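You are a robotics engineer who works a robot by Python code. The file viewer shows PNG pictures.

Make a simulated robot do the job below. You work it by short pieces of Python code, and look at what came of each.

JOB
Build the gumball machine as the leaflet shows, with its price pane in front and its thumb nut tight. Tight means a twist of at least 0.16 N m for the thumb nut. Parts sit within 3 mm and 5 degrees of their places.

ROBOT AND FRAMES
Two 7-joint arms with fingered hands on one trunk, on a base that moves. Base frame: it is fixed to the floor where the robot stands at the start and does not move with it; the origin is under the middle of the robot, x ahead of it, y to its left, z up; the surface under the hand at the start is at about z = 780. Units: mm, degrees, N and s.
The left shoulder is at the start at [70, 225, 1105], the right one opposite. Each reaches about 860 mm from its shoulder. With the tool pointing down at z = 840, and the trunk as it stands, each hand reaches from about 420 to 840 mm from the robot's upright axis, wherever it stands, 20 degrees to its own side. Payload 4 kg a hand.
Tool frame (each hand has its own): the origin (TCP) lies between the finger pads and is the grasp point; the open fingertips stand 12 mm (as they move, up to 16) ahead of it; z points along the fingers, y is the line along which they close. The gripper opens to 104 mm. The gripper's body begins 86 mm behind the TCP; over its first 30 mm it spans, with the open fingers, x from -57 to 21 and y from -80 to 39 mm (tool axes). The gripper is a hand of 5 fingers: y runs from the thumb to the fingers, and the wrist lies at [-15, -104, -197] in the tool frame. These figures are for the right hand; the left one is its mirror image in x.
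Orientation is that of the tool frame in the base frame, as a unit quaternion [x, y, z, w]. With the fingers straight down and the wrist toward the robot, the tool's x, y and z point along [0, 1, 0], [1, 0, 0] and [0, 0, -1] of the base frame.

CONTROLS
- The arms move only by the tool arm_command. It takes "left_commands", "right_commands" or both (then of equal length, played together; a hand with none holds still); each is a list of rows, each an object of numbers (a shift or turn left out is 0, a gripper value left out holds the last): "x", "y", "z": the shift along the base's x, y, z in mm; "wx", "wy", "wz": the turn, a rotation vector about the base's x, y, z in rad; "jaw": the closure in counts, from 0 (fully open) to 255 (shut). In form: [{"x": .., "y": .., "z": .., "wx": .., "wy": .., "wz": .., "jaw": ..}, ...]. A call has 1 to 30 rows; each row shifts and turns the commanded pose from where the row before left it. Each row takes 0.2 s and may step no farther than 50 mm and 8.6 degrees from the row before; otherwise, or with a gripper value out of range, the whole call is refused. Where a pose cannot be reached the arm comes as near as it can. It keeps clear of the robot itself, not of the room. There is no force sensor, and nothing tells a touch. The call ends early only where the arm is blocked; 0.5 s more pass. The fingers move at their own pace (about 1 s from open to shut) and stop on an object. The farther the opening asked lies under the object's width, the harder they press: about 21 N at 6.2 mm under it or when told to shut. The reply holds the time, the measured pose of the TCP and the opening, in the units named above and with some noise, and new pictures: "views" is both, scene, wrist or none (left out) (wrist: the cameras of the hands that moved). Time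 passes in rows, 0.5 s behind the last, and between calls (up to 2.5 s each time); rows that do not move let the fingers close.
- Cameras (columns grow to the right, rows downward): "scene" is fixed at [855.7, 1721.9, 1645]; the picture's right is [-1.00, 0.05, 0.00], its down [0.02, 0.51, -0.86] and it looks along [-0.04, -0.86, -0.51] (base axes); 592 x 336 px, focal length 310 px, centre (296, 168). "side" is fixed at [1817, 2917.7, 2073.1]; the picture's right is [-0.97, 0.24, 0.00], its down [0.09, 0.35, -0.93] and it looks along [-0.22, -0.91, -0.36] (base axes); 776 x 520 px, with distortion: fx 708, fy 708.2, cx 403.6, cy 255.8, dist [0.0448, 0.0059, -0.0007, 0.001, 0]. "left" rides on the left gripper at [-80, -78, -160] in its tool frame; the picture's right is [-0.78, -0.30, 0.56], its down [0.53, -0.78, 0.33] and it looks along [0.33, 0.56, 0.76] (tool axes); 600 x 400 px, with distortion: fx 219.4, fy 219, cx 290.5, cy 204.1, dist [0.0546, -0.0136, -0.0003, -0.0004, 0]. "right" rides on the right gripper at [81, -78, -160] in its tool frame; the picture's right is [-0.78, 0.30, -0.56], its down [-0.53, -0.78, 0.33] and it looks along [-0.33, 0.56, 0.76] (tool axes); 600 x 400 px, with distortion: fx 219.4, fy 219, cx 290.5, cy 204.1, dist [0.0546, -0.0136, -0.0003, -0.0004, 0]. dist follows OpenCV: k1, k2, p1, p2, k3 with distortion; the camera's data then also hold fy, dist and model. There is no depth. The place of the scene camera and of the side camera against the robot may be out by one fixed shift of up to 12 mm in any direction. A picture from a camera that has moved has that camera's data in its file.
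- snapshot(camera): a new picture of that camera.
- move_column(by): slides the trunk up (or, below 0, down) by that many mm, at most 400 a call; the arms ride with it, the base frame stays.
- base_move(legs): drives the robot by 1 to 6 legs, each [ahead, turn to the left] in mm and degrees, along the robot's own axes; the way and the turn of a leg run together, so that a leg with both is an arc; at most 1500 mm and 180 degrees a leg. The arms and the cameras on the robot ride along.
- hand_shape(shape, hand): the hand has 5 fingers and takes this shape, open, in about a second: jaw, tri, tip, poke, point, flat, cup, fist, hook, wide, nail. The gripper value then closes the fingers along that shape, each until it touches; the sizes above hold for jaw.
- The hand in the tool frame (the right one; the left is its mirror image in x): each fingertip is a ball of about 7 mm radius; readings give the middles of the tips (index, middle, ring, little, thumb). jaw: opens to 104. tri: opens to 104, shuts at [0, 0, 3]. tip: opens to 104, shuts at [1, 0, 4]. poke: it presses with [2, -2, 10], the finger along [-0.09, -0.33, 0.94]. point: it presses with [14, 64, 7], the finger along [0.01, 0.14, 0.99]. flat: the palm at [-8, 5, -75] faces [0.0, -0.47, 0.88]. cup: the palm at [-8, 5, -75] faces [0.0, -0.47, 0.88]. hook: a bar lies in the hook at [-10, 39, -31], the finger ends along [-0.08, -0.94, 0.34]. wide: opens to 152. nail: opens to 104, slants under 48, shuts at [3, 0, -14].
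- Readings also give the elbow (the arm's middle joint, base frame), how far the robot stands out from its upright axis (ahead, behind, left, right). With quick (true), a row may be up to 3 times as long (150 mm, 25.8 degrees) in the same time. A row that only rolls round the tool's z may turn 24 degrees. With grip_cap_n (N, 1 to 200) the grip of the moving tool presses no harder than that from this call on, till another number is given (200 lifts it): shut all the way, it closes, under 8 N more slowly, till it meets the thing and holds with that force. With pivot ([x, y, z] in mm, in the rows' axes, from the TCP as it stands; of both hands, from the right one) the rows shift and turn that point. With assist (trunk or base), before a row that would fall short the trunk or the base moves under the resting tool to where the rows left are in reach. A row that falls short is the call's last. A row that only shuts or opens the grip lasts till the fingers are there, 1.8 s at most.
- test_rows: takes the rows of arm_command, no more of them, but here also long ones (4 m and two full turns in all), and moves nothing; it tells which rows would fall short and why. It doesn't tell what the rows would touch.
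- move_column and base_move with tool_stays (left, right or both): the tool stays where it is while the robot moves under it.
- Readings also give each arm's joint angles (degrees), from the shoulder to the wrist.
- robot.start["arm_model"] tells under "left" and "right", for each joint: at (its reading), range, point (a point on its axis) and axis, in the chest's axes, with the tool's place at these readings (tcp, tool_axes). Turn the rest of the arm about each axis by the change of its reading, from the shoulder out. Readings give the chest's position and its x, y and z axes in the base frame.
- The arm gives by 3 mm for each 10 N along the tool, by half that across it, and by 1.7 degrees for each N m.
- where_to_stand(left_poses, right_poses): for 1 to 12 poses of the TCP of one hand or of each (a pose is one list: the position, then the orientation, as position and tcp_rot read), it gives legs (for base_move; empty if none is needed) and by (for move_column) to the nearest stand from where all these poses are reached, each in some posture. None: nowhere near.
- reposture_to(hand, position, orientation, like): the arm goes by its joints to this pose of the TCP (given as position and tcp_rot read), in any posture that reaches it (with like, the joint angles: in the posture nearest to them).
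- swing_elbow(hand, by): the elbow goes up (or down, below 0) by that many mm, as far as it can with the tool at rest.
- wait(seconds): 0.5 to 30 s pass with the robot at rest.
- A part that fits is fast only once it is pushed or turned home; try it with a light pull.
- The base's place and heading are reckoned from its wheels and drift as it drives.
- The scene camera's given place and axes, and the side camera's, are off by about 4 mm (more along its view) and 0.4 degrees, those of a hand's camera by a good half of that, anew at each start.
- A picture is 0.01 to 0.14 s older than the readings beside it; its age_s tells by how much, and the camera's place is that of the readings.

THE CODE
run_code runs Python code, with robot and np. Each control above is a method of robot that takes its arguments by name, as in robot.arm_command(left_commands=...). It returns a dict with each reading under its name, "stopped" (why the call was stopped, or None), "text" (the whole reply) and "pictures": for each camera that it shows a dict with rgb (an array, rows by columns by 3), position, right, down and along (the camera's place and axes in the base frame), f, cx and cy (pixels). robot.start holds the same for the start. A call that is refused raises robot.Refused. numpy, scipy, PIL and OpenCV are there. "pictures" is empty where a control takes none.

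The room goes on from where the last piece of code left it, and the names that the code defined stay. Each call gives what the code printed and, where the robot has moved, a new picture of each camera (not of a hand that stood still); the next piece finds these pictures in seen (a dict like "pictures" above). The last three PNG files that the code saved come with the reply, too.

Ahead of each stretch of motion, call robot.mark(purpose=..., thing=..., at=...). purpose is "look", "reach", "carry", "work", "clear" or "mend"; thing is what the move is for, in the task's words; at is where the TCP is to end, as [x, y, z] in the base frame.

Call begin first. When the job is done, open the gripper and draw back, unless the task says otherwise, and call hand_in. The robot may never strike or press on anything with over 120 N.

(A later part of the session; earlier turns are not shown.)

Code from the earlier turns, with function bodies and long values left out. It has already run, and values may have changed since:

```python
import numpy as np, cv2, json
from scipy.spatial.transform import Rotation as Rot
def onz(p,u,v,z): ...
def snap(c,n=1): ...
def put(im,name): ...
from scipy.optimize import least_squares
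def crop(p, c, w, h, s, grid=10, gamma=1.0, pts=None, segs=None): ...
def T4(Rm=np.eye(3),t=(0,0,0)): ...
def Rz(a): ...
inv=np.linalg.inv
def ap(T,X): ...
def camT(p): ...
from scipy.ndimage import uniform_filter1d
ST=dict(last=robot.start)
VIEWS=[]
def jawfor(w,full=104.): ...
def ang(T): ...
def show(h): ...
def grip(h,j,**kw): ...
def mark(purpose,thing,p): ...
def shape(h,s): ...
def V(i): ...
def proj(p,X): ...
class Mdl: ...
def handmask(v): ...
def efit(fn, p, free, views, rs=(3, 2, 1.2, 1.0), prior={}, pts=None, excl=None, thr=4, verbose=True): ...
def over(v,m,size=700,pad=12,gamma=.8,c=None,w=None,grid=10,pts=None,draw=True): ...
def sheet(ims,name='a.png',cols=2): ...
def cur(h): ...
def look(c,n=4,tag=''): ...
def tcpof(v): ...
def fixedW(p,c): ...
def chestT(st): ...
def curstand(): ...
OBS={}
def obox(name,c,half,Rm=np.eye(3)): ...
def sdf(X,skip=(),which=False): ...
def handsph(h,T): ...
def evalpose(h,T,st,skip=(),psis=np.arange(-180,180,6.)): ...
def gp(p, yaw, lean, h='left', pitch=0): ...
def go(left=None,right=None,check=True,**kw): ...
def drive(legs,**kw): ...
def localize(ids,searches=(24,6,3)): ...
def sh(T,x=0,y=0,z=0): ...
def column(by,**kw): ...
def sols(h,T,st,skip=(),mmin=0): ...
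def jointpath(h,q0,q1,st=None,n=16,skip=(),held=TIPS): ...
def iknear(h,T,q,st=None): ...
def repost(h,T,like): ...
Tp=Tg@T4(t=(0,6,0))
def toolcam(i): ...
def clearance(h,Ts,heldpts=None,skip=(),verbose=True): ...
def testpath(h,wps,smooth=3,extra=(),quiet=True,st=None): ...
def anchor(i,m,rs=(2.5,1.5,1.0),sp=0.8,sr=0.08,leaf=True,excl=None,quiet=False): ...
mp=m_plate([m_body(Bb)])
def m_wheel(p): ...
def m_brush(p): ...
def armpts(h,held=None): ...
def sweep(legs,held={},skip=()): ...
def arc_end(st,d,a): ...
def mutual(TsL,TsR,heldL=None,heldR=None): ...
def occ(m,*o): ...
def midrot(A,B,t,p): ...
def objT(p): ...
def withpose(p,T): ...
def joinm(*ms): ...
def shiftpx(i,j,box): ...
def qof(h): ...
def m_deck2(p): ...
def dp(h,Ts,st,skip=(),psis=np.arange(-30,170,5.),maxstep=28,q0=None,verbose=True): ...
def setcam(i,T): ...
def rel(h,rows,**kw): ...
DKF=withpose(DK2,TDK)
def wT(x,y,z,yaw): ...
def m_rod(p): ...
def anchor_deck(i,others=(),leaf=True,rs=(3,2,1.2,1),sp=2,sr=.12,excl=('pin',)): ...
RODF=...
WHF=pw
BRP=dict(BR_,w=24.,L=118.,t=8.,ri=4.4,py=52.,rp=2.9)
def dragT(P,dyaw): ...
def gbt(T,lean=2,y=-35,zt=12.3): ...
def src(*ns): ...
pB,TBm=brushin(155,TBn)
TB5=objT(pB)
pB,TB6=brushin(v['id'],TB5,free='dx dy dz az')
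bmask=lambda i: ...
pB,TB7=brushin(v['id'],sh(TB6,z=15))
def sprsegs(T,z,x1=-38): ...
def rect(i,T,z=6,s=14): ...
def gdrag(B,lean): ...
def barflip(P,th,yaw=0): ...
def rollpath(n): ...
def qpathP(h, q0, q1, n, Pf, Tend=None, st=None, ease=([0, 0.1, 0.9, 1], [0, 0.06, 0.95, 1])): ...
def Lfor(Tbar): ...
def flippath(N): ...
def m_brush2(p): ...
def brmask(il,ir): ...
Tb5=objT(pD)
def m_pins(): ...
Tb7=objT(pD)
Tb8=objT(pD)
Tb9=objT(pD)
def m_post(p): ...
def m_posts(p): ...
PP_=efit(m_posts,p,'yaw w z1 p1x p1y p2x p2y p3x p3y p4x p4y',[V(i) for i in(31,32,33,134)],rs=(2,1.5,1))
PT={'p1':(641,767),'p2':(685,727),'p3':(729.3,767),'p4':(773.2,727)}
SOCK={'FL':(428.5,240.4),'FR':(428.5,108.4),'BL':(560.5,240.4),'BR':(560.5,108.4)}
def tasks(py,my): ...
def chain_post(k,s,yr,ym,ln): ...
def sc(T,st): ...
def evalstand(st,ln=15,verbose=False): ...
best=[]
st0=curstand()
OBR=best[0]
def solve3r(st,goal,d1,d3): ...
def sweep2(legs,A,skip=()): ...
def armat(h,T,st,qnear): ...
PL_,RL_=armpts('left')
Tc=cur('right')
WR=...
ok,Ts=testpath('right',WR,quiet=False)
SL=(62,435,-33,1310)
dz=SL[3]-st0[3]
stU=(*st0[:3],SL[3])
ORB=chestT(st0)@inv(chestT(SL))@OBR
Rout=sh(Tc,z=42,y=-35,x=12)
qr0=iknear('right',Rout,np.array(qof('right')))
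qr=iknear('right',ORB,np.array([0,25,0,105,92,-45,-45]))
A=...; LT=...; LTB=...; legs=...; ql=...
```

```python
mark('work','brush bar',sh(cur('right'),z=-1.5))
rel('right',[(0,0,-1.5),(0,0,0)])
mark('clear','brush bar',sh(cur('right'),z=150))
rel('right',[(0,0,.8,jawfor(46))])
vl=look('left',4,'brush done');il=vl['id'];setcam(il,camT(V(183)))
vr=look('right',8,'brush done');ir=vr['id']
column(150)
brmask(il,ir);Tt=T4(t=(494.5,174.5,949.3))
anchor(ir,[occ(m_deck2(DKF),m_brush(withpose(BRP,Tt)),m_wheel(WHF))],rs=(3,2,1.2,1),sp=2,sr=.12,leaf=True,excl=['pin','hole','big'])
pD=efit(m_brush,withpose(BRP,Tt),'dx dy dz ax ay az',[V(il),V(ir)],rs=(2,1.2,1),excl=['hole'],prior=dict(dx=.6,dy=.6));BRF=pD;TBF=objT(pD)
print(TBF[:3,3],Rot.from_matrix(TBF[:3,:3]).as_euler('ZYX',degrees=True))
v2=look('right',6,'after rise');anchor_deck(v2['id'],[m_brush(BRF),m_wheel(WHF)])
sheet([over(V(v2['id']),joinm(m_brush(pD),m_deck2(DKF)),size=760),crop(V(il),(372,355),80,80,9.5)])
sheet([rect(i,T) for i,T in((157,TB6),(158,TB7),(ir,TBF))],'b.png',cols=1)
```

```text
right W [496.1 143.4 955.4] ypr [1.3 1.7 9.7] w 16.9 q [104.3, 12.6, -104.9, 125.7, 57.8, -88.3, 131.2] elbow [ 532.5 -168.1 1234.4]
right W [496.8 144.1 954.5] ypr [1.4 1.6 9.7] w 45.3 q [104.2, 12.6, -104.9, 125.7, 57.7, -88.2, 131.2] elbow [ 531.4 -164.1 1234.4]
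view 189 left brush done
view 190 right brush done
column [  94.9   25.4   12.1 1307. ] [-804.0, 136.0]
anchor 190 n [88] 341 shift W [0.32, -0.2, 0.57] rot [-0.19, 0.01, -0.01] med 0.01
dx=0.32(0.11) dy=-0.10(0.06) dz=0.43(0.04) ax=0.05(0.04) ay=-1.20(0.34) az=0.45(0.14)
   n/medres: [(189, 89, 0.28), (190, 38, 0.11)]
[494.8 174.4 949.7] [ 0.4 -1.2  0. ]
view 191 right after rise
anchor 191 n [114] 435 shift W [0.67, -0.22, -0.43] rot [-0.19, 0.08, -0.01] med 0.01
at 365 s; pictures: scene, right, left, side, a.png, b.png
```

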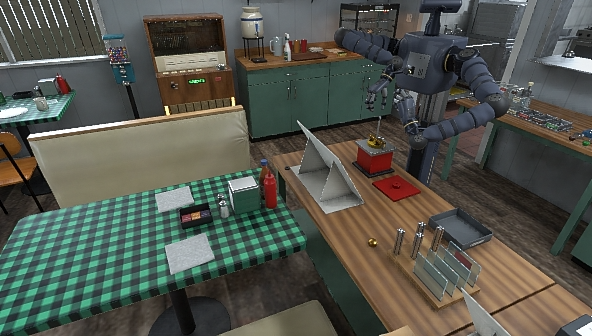

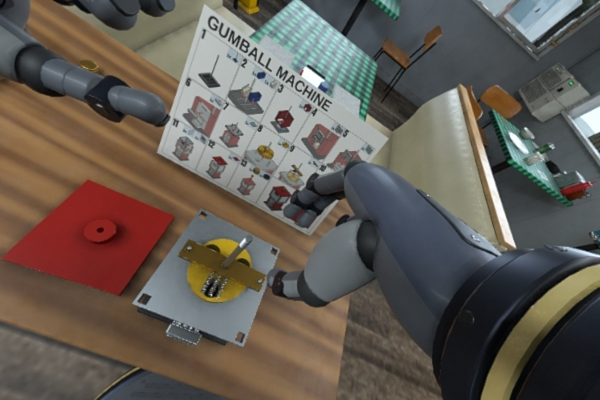

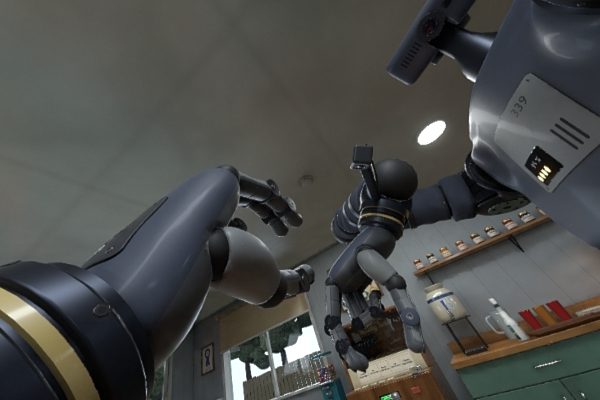

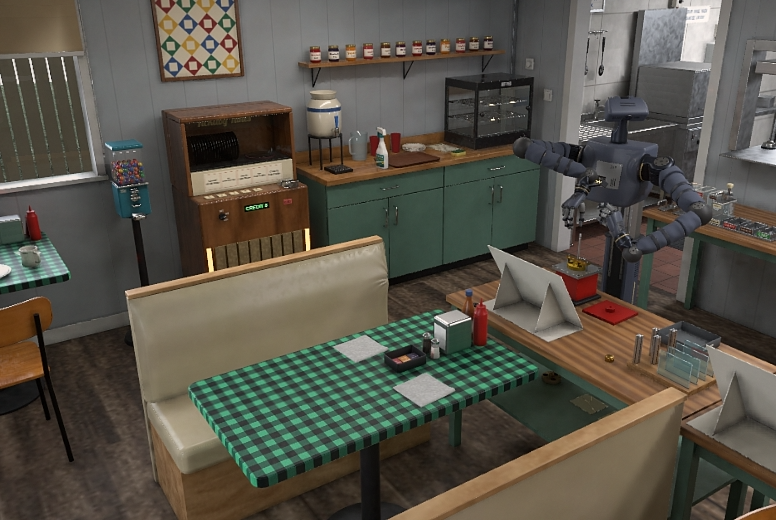

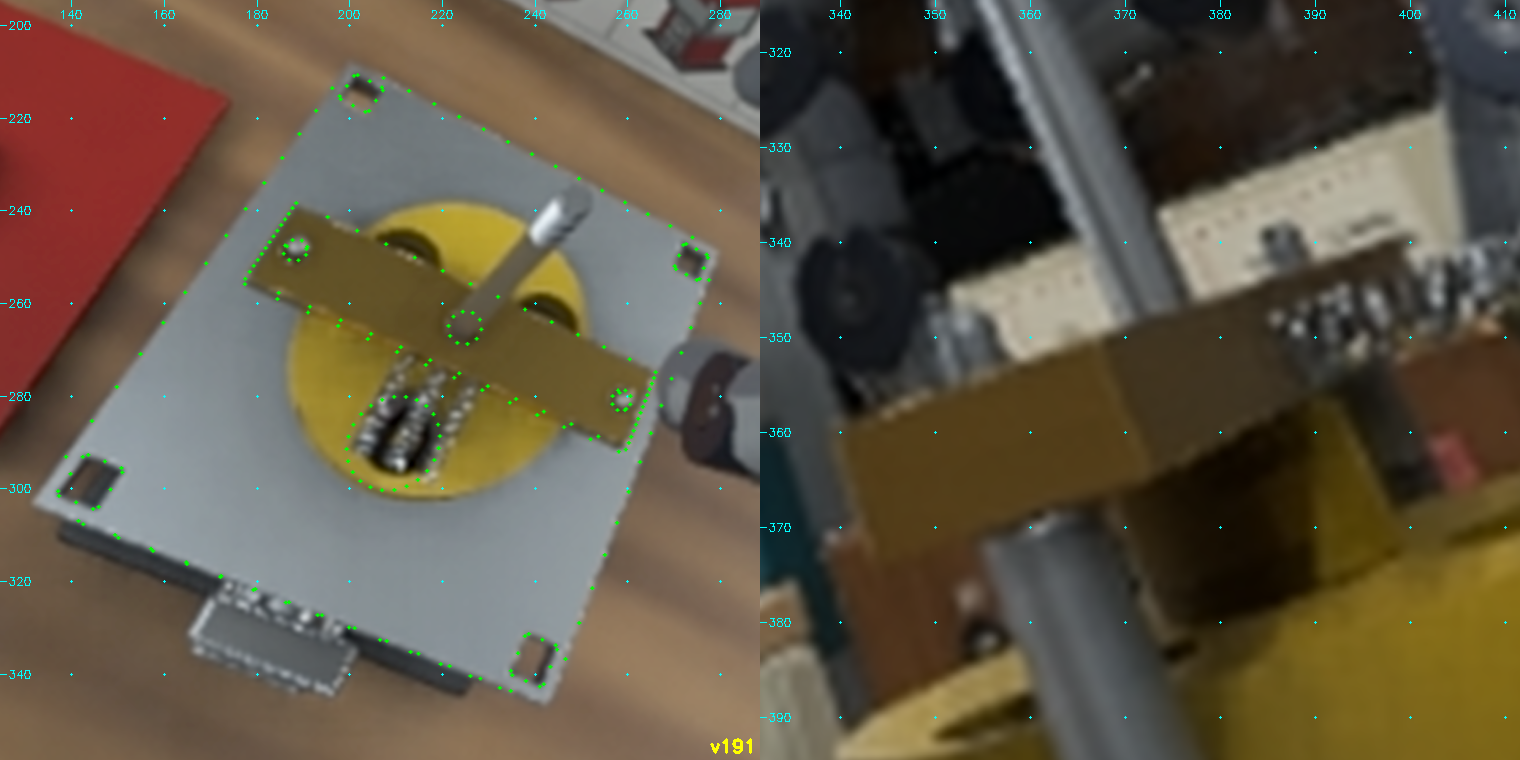

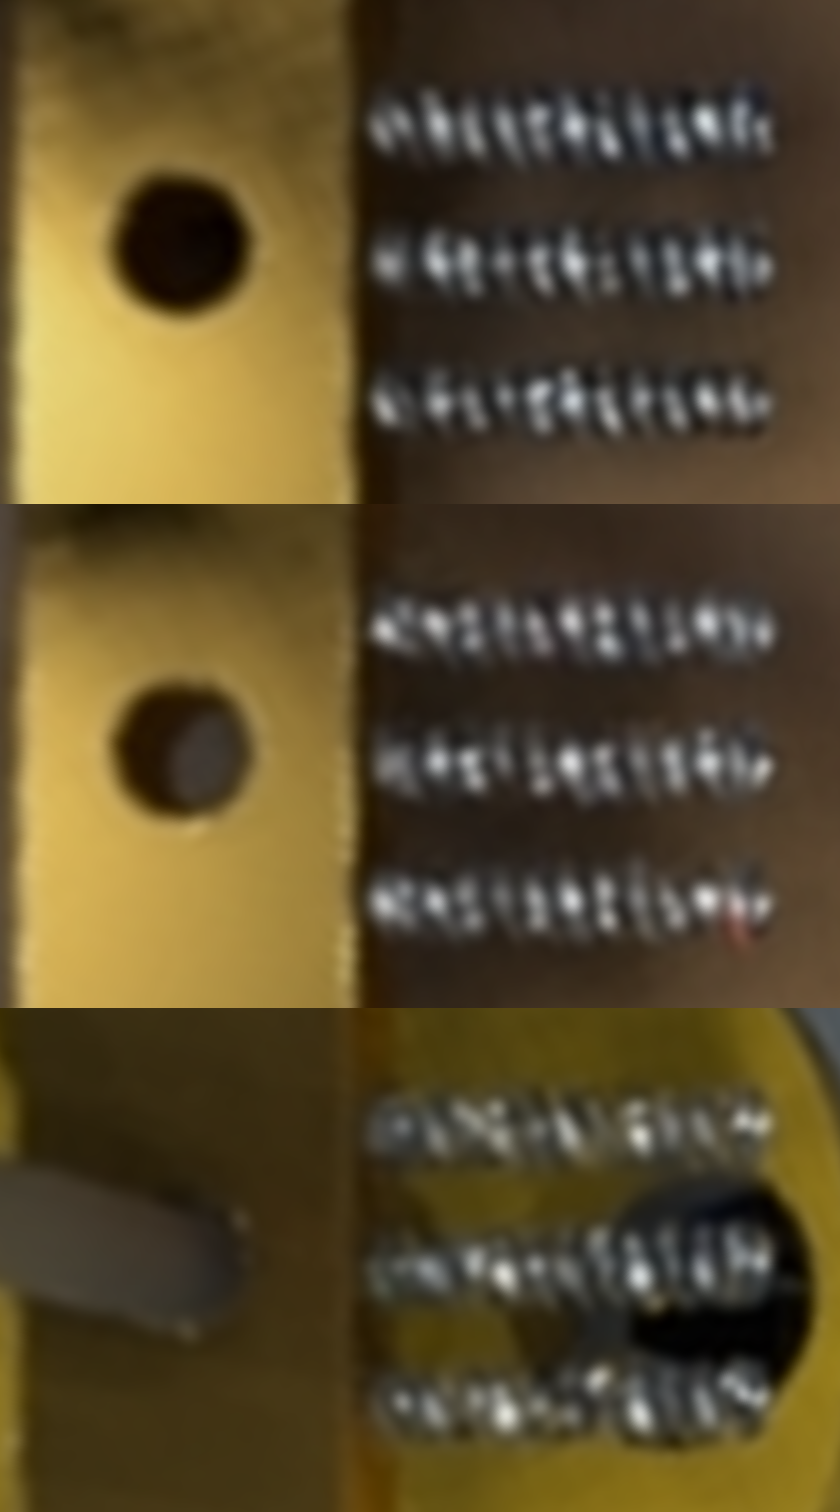

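```python
def coilphase(i,T):
    im=rect(i,T,z=6,s=14).astype(float).mean(2);x=np.arange(im.shape[1])/14-14
    out=[]
    for yc in(-10,0,10):
        r=int((yc+18)*14)+10;pr=im[r-14:r+14].mean(0);k=(x>14)&(x<39);pr=pr[k]-uniform_filter1d(pr,34)[k]
        out.append((pr*np.hanning(k.sum())*np.exp(-2j*np.pi*(x[k]-26)/2.4)).sum())
    z=sum(out);return round(abs(z)),round(np.degrees(np.angle(z))),[round(np.degrees(np.angle(o))) for o in out]
for i,T in((155,TBm),(156,TB5),(157,TB6),(158,TB7),(182,Tb5),(184,Tb7),(186,Tb8),(188,Tb9),(190,TBF)): print(i,coilphase(i,T))
```

```text
155 (10667, -115, [-118, -115, -112])
156 (8021, -122, [-120, -121, -124])
157 (9583, -131, [-128, -130, -134])
158 (8838, -122, [-123, -123, -119])
182 (835, 82, [114, 45, -127])
184 (3216, -112, [-76, -129, -124])
186 (4155, -71, [-31, -76, -95])
188 (4840, -83, [-48, -88, -102])
190 (5577, -112, [-91, -117, -127])
at 365 s; pictures: none, as the robot has not moved
```

```python
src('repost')
st0=curstand();LT=gp((660,520,1130),-40,20);LTB=chestT(st0)@inv(chestT(SL))@LT;ORB=chestT(st0)@inv(chestT(SL))@OBR
ql=iknear('left',LTB,np.array([25,90,-25,111,105,-50,8]));jp=jointpath('left',qof('left'),ql,n=10);print(ql,jp)
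assert min(d for _,d in jp)>40
Tc=cur('right')
WR=[(midrot(Tc,ORB,.12,(548,85,1112)),25,jawfor(40)),(midrot(Tc,ORB,.5,(618,25,1075)),30,jawfor(34)),(ORB,30,jawfor(30))]
ok,Ts=testpath('right',WR,quiet=False);c=clearance('right',Ts,np.array([[0,30,8],[0,-30,8],[-9,30,8]]))
assert ok and c.min()>10
mark('reach','posts',LTB)
repost('left',LTB,ql)
mark('look','deck sockets',ORB)
go(right=WR)
```

```text
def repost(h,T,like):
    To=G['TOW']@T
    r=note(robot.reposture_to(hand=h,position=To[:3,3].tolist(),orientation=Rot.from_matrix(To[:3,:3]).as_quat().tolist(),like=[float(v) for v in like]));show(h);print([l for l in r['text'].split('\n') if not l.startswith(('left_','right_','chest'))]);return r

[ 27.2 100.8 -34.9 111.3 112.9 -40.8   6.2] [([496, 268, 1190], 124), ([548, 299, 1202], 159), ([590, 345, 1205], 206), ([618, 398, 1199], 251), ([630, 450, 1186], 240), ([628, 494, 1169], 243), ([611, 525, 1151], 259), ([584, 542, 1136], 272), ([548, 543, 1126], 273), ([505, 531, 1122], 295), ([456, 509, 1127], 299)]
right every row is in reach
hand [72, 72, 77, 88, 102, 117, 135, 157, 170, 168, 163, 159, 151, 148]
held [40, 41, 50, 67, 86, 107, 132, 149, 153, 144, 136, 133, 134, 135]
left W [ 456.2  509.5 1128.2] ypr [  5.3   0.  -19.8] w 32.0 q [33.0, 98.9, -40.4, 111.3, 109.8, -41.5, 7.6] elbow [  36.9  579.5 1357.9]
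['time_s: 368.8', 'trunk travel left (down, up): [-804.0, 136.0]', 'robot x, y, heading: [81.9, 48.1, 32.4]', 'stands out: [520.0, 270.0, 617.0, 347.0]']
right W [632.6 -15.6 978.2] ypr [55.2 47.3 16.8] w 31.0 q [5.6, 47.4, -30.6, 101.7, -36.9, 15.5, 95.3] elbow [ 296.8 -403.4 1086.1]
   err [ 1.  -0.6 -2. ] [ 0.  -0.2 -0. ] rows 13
at 373 s; pictures: scene, right, left, side
```

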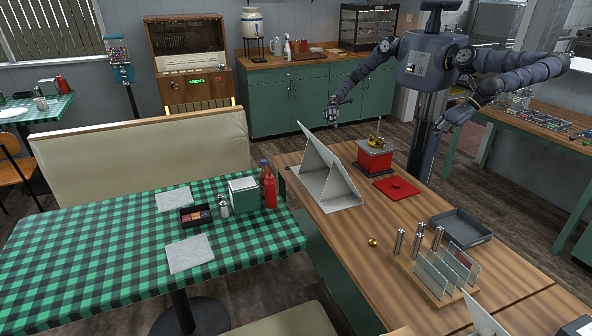

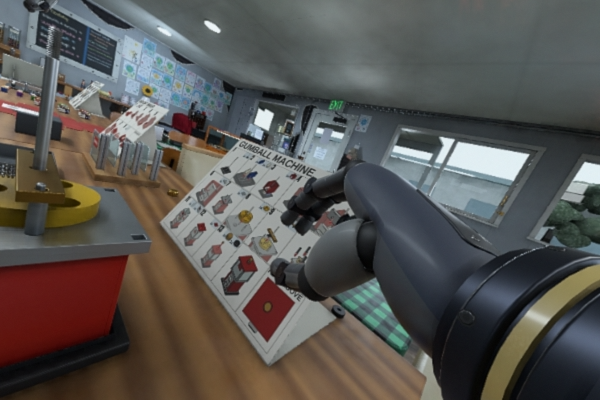

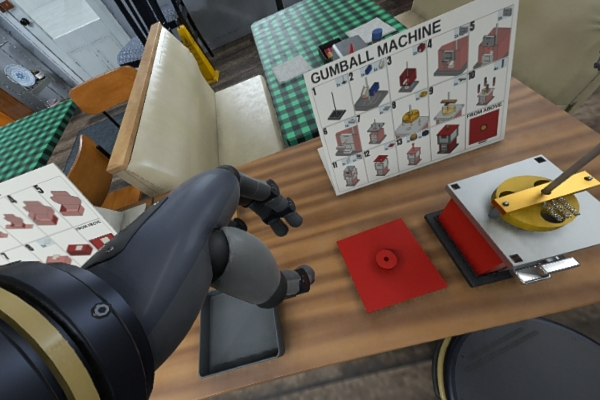

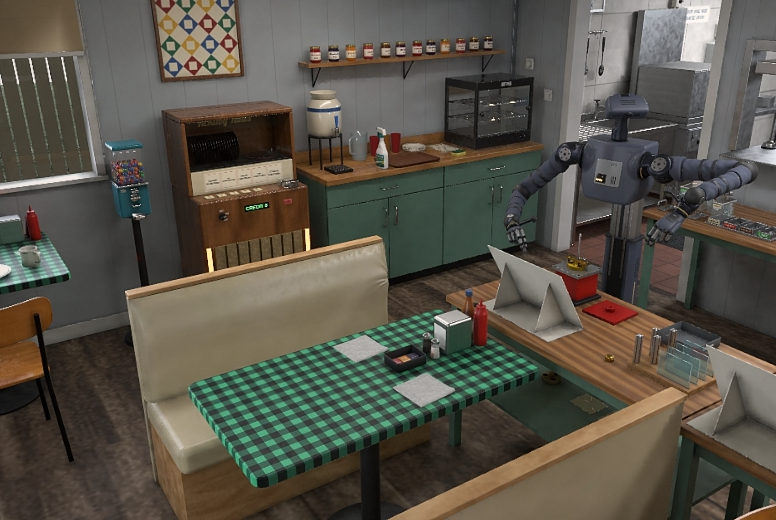

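```python
Dw=fixedW(snap('side',4),'D');Sw=fixedW(snap('scene',4),'S')
for uv in((644,211),(700,228),(775,250)): print(onz(Dw,*uv,780).round())
for uv in((498,121),(592,160)): print(onz(Sw,*uv,780).round())
legs=solve3r(curstand()[:3],SL[:3],-140,90);print(legs);sweep(legs)
vl=look('left',4,'travel');vr=look('right',4,'travel')
```

```text
[-779. -476.  780.]
[-773.  -94.  780.]
[-774.  332.  780.]
[-690.  -31.  780.]
[-667.  565.  780.]
[[-140.0, -105.12195729684042], [-407.745390464671, 0.0], [90.0, 59.98196417182101]]
[-140, -105] {'left': 109, 'right': 134} edge 259 -> [  2. 104.] -93.0
[-408, 0] {'left': 138, 'right': 528} edge 327 -> [ 23. 512.] -93.0
[90, 60] {'left': 40, 'right': 73} edge 288 -> [ 62. 435.] -33.0
view 192 left travel
view 193 right travel
at 373 s; pictures: none, as the robot has not moved
```

```python
mark('reach','posts',LT)
drive(legs)
vl=look('left',4,'at L');vr=look('right',4,'at L');il,ir=vl['id'],vr['id']
localize([il,ir]);show('left');show('right')
```

```text
time_s: 382.8
 ['trunk travel left (down, up): [-812.0, 128.0]', 'robot x, y, heading: [-77.6, 420.4, -13.2]', 'stands out: [557.0, 270.0, 617.0, 542.0]']
stand [  70.6  429.6  -33.3 1317.5]
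view 194 left at L
view 195 right at L
shift [-10.19, 1.74, 0.5] +- [0.57, 0.6, 0.08] n [482, 329] med 0.02 fix [[-0.18, 0.11, -0.32, 0.0, 0.01, -0.01], [0.22, 0.22, 0.07, -0.02, 0.02, -0.04]] stand [  58.2  427.6  -32.8 1317.5]
left W [ 657.1  513.4 1128. ] ypr [-39.6   0.1 -19.9] w 32.0 q [33.0, 98.6, -40.4, 111.1, 109.7, -41.6, 7.6] elbow [ 410.7  858.  1353.2]
right W [411.6  17.8 978.9] ypr [10.7 47.2 16.9] w 30.4 q [6.1, 47.5, -30.9, 101.4, -36.6, 15.9, 95.3] elbow [ -96.8  -19.5 1090.5]
at 383 s; pictures: scene, right, left, side
```

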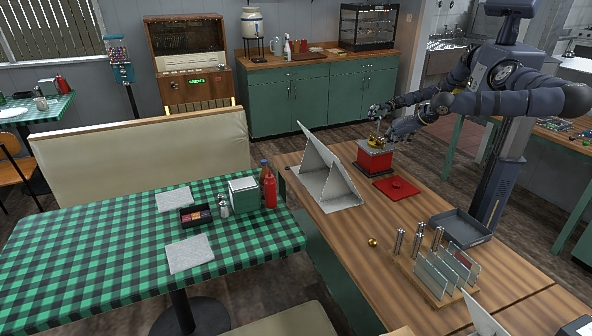

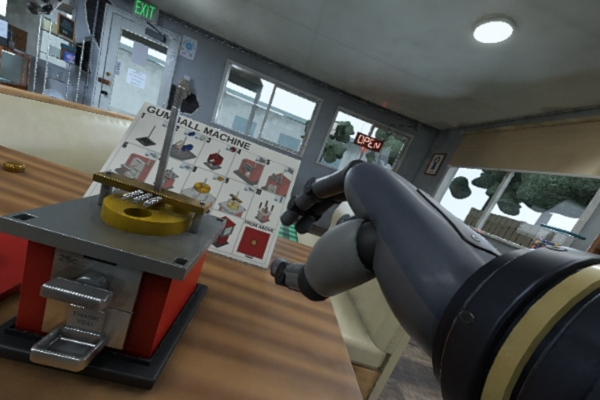

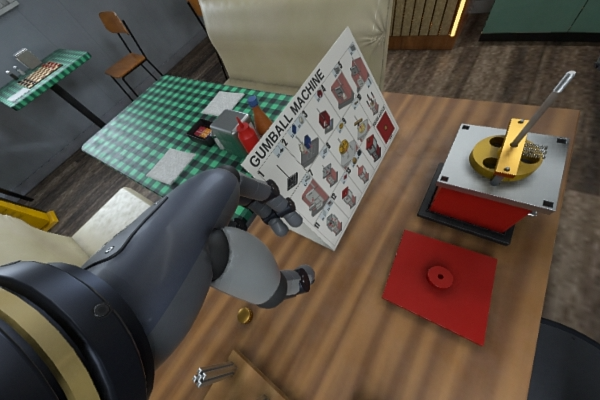

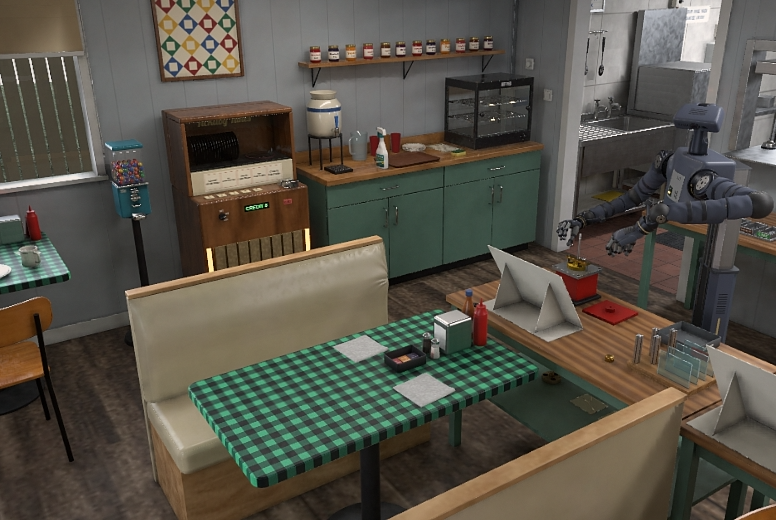

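```python
def MACH(*o): return [m_brush(BRF),m_wheel(WHF),*o]
anchor(195,[occ(m_deck2(DKF),m_rod(RODF),*MACH()),occ(m_rod(dict(RODF,z0=962)),m_brush(BRF)),occ(m_brush(BRF),m_rod(RODF))],rs=(3,2,1.2,1),sp=2,sr=.15,leaf=True,excl=['pin','hole','big','top'])
anchor(194,[occ(m_deck2(DKF),m_rod(RODF),*MACH()),occ(m_rod(dict(RODF,z0=962)),m_brush(BRF))],rs=(3,2,1.2,1),sp=2,sr=.15,leaf=True,excl=['pin','hole','big','top'])
print(tcpof(V(194))[:3,3]-cur('left')[:3,3],tcpof(V(195))[:3,3]-cur('right')[:3,3])
IOBS=195
sheet([over(V(195),joinm(m_deck2(DKF),m_rod(RODF)),size=800),over(V(194),joinm(m_deck2(DKF),m_rod(RODF)),size=800)])
put(over(V(194),m_posts(PP_),size=600),'b.png')
```

```text
anchor 195 n [75, 46, 73] 330 shift W [-0.27, 1.52, 1.09] rot [-0.2, 0.15, -0.01] med 0.02
anchor 194 n [83, 47] 481 shift W [1.66, 1.11, -0.49] rot [0.09, 0.2, -0.08] med 0.02
[ 1.2  0.5 -0.6] [-0.6  0.9  0.7]
at 383 s; pictures: a.png, b.png
```

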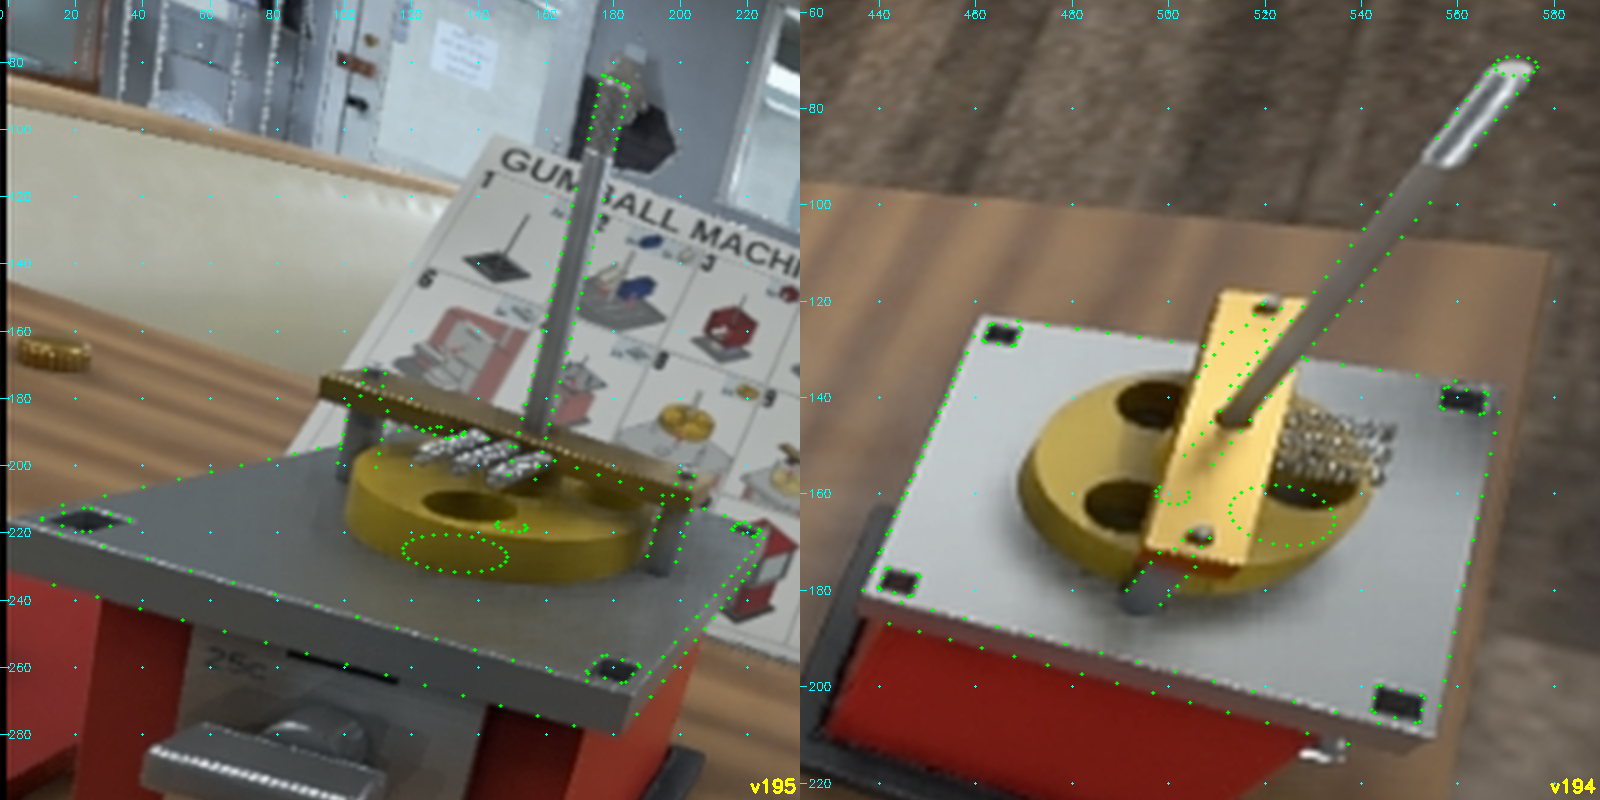

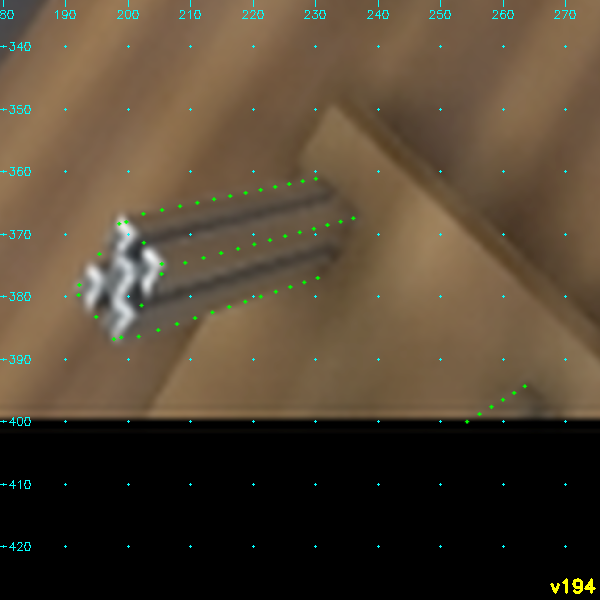

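```python
POST=dict(x=0,y=0,z=0,yaw=0,w=17.8,H=110.,pw=10.,pl=12.,g=4.6)
def m_post(p,peg=True):
    m=Mdl();m.T=objT(p);a=p['w']/2
    m.box(-a,a,-a,a,0,p['H'],3,14,bottom=True,tag='post')
    if peg: b=p['pw']/2;m.box(-b,b,-b,b,-p['pl'],0,3,3,bottom=True,tag='peg')
    return m.fin()
def gpost(Tp,yaw=0,lean=15,zb=90): return Tp@gp([0,0,zb],yaw,lean,'left')@T4(t=(.3,0,-3.4))
RK={k:T4(t=(*v,796)) for k,v in PT.items()}
del OBS['posts'];obox('rack',(707,826,788),(106,134,8))
for k,v in PT.items(): obox(k,(*v,851),(9,9,55))
obox('panes',(707,878,843),(68,61,47));obox('nut',(820,648,792),(20,20,12))
shape('left','tip')
Tg=gpost(RK['p4']);Th=sh(Tg,z=40)
WL=[(midrot(cur('left'),Th,.7,(735,660,1010)),40,jawfor(50)),(Th,25,jawfor(42))]
ok,Ts=testpath('left',WL,quiet=False,extra=[Tg]);fing=np.array([[0,28,10],[0,-28,10],[0,40,-15],[0,-40,-15.]]);c=clearance('left',Ts,fing)
assert ok and c.min()>8
mark('reach','post',Tg);go(left=WL,hold=1)
vl=look('left',4,'p4 hover');il=vl['id']
put(over(V(il),m_posts(PP_),size=900),'a.png')
```

```text
left tip 103.5 [[-1.4, 58.0, 2.9], [8.2, -4.7, -45.4], [25.1, -8.0, -54.8], [35.5, -7.6, -62.5], [-0.1, -59.0, 2.4]]
left every row is in reach
hand [216, 216, 217, 225, 194, 163, 134, 111, 93, 76, 61, 53, 51]
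held [199, 197, 192, 192, 185, 152, 121, 97, 76, 54, 34, 25, 23]
left W [772.3 728.7 929.5] ypr [  0.   -0.1 -14.9] w 40.9 q [20.5, 91.6, -60.0, 79.5, 104.4, -12.3, 19.0] elbow [ 427.3  848.2 1304.3]
   err [-0.9  0.5  0.3] [0.1 0.1 0. ] rows 13
view 196 left p4 hover
at 387 s; pictures: scene, left, side, a.png
```

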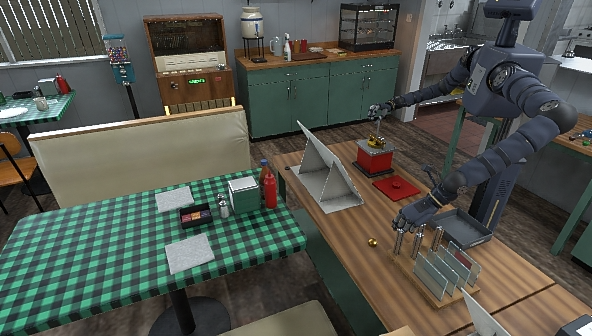

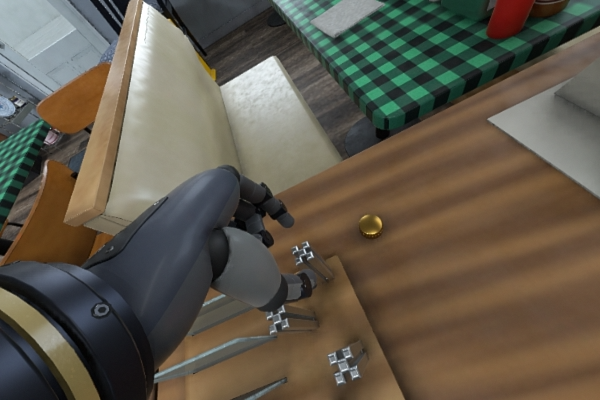

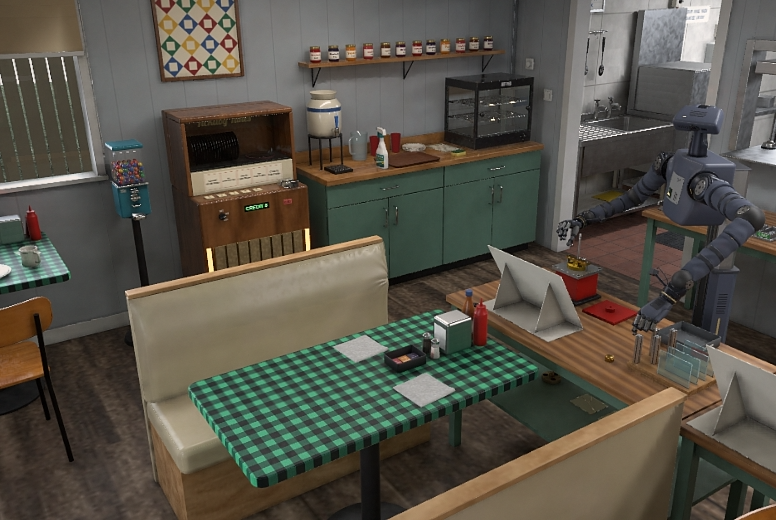

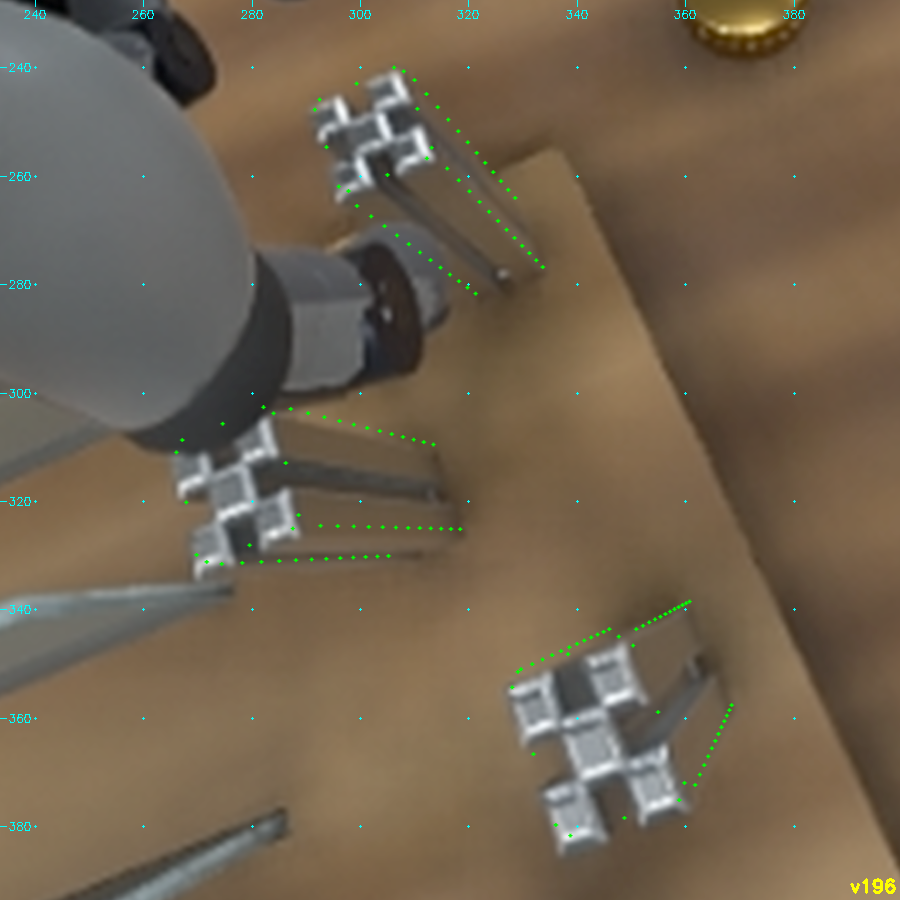

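```python
def tipmask(i,r=11):
    # hand plus the two pinching tips
    v=V(i);w=VIEWS[i];m=handmask(v).copy();c=toolcam(i)
    q=proj(c,w['tips'][4])[0];sg=1 if w['cam']=='left' else -1
    cv2.line(m,tuple(int(t) for t in q+[-2*sg,3]),tuple(int(t) for t in q+[-35*sg,16]),1,2*r+12)
    VIEWS[i]['raw']['mask']=m
def m_rackposts(keys):
    ms=[m_post(withpose(dict(POST,w=18),RK[k]),peg=False) for k in keys]
    j=joinm(*ms);j.tags=ms[0].tags;return j
def rackanchor(i,keys):
    tipmask(i);anchor(i,[m_rackposts(keys)],rs=(3,2,1.2,1),sp=2,sr=.06,leaf=False)
    off=tcpof(V(i))[:3,3]-cur('left')[:3,3];print('true-read',off);return off
off=rackanchor(il,['p2','p3','p4'])
Tg=sh(gpost(RK['p4']),*(-off))
go(left=[(sh(Tg,z=14),14,jawfor(36)),(Tg,9,jawfor(30))])
grip('left',255,grip_cap_n=12)
v=look('left',4,'p4 gripped')
mark('carry','post',gpost(T4(t=(*SOCK['BR'],921)),-90))
rel('left',[(0,0,3),(0,0,6),(0,0,9),(0,0,12)]);print(ST['last']['left_fingertips'])
v2=look('left',4,'p4 lifted')
sheet([crop(V(k['id']),(310,265),110,110,7) for k in(v,v2)])
```

```text
anchor 196 n [137] 0 shift W [2.06, 0.72, -1.17] rot [-0.0, 0.42, 0.03] med 0.17
true-read [ 1.6 -0.5 -1.6]
left W [772.1 729.  891.2] ypr [ -0.   -0.  -14.9] w 28.1 q [19.0, 86.5, -60.5, 74.7, 107.9, -9.9, 13.4] elbow [ 435.7  843.3 1277.5]
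   err [0.5 0.4 0.4] [ 0.1  0.  -0. ] rows 6
left W [772.4 729.3 890.9] ypr [ -0.    0.  -14.9] w 9.4 q [19.0, 86.5, -60.5, 74.6, 107.9, -9.9, 13.3] elbow [ 435.7  843.3 1277.5]
   tips [[-0.8, 12.4, 4.6], [9.4, -2.7, -52.6], [25.5, -7.2, -61.3], [36.0, -7.6, -66.5], [-0.5, -15.0, 3.3]]
view 197 left p4 gripped
left W [771.6 728.5 921.2] ypr [ -0.1   0.  -14.9] w 10.2 q [19.7, 90.7, -59.9, 78.8, 104.6, -11.4, 18.4] elbow [ 431.2  850.3 1301.6]
[[-1.6, 11.4, 4.2], [9.1, -2.3, -58.3], [25.1, -5.1, -64.6], [36.7, -6.5, -69.8], [-0.5, -15.0, 3.3]]
view 198 left p4 lifted
at 391 s; pictures: scene, left, side, a.png
```

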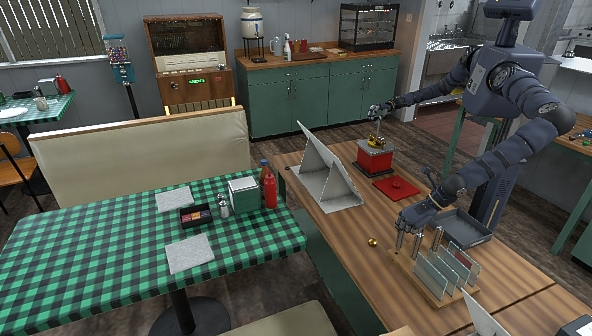

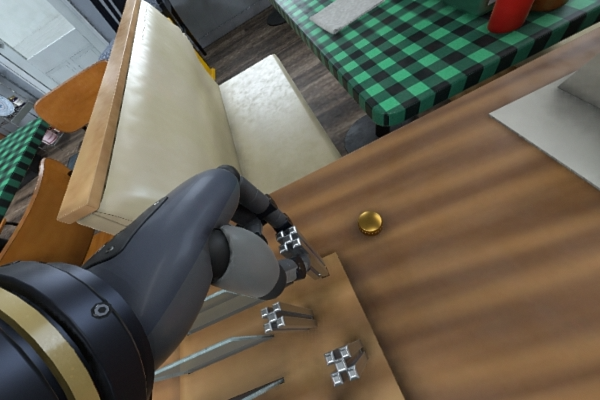

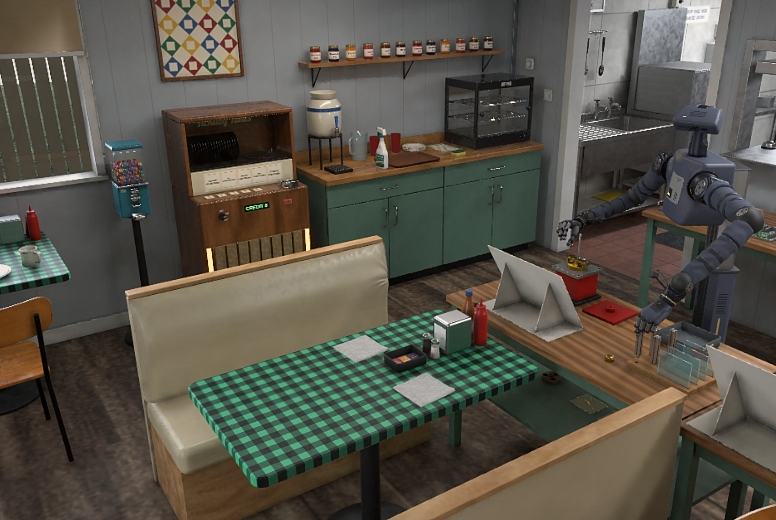

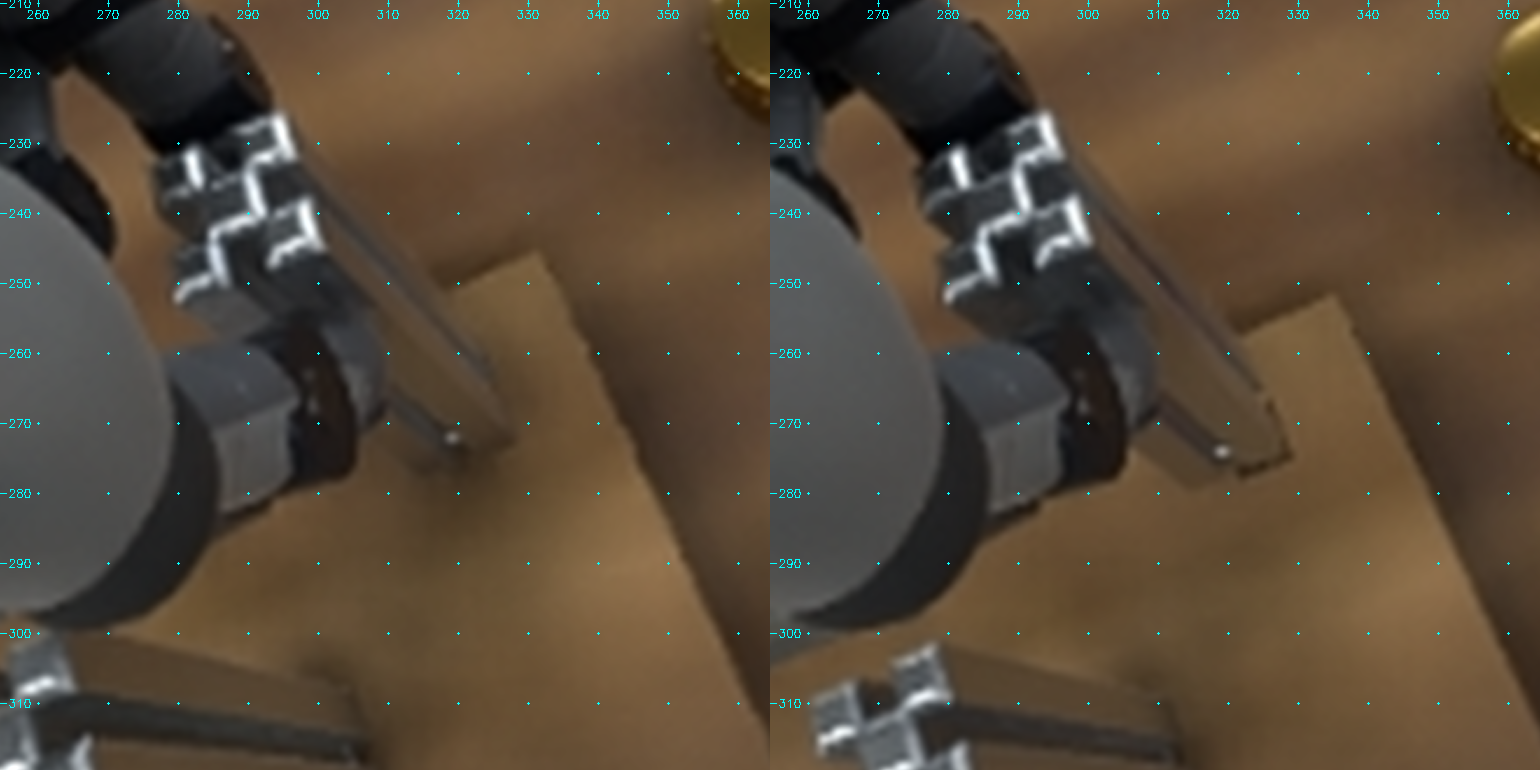

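```python
def postpts(H): return ap(H,np.array([[x,y,z] for x in(-9,9) for y in(-9,9) for z in(0,30,60,90)]+[[0,0,-13]]))
HP0=inv(gpost(np.eye(4)))
def carry_post(sock,via,H=HP0,zh=24,yaw=-90,run=True):
    Tc=cur('left');Th=T4(Rz(yaw),(*SOCK[sock],921+zh))@inv(H)
    WL=[(midrot(Tc,Th,t,P),v,255,7) for t,P,v in via]+[(sh(Th,z=14),22,255),(Th,9,255)]
    ok,Ts=testpath('left',WL,quiet=False,extra=[sh(Th,z=-zh)]);c=clearance('left',Ts,postpts(H));mu=mutual(Ts,[cur('right')]*len(Ts),postpts(H));print('mutual',min(mu))
    assert ok and c[:,0].min()>15 and c[:,1].min()>6 and min(mu)>25
    if run: go(left=WL,hold=2)
    return Th
Th=carry_post('BR',[(.08,(745,660,965),30),(.45,(640,470,1055),45),(.85,(598,240,1070),45)])
vl=look('left',4,'BR hover');vr=look('right',4,'BR hover obs');il,ir=vl['id'],vr['id'];setcam(ir,camT(V(IOBS)))
print(shiftpx(IOBS,ir,(20,210,160,300)))
Tp=cur('left')@HP0;mp=m_post(withpose(POST,Tp))
sheet([over(V(il),joinm(mp,m_deck2(DKF)),size=760,c=(320,275),w=130),over(V(ir),mp,size=760,c=(230,180),w=110)])
```

```text
left every row is in reach
hand [44, 44, 49, 64, 82, 110, 144, 177, 182, 175, 170, 165, 170, 173, 146, 123, 109, 99, 85, 74, 66, 62, 60, 60, 60]
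held [-7, -4, 5, 28, 57, 87, 112, 129, 137, 136, 136, 141, 119, 85, 59, 49, 45, 40, 36, 32, 29, 25, 19, 13, 11]
mutual 116
Traceback (most recent call last):
  File "code328", line 10, in <module>
    Th=carry_post('BR',[(.08,(745,660,965),30),(.45,(640,470,1055),45),(.85,(598,240,1070),45)])
  File "code328", line 7, in carry_post
    assert ok and c[:,0].min()>15 and c[:,1].min()>6 and min(mu)>25
           ^^^^^^^^^^^^^^^^^^^^^^^^^^^^^^^^^^^^^^^^^^^^^^^^^^^^^^^^
AssertionError
at 391 s; pictures: scene, side
```

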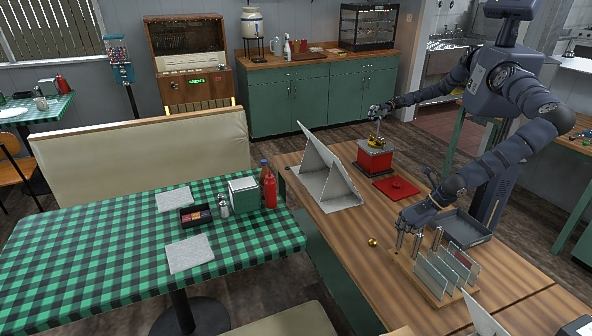

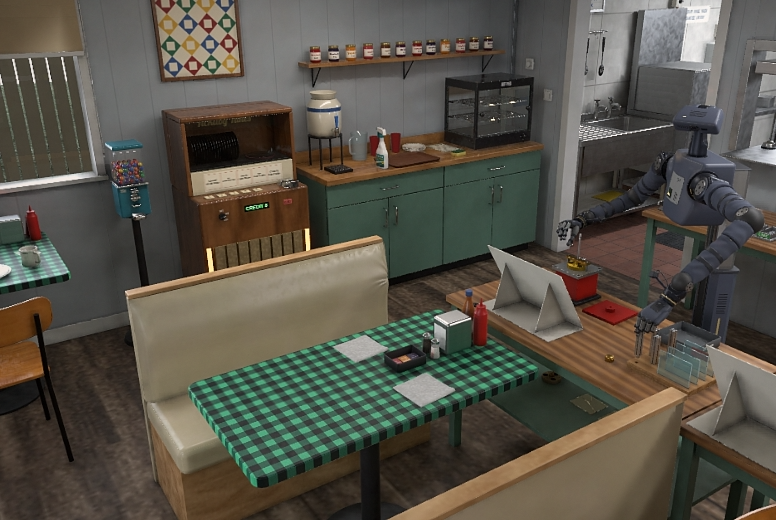

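```python
del OBS['p4']
Th=carry_post('BR',[(.08,(745,660,965),30),(.45,(640,470,1055),45),(.85,(598,240,1070),45)])
vl=look('left',4,'BR hover');vr=look('right',4,'BR hover obs');il,ir=vl['id'],vr['id'];setcam(ir,camT(V(IOBS)))
print(shiftpx(IOBS,ir,(20,210,160,300)))
Tp=cur('left')@HP0;mp=m_post(withpose(POST,Tp))
sheet([over(V(il),joinm(mp,m_deck2(DKF)),size=760,c=(320,275),w=130),over(V(ir),mp,size=760,c=(230,180),w=110)])
```

```text
left every row is in reach
hand [46, 52, 60, 76, 97, 119, 145, 177, 182, 175, 170, 165, 170, 173, 146, 123, 109, 99, 85, 74, 66, 62, 60, 60, 60]
held [19, 23, 34, 50, 66, 87, 112, 129, 137, 136, 136, 141, 119, 85, 59, 49, 45, 40, 36, 32, 29, 25, 19, 13, 11]
mutual 116
left W [ 563.3  108.7 1037.3] ypr [-89.5   0.2 -15.2] w 10.3 q [61.7, 19.4, -55.9, 72.2, 79.7, -69.3, -12.3] elbow [ 529.3  501.1 1172.2]
   err [ 1.6  0.3 -0.9] [-0.2  0.2  0.5] rows 26
view 199 left BR hover
view 200 right BR hover obs
[0.02, 0.06, -0.06]
at 397 s; pictures: scene, left, side, a.png
```

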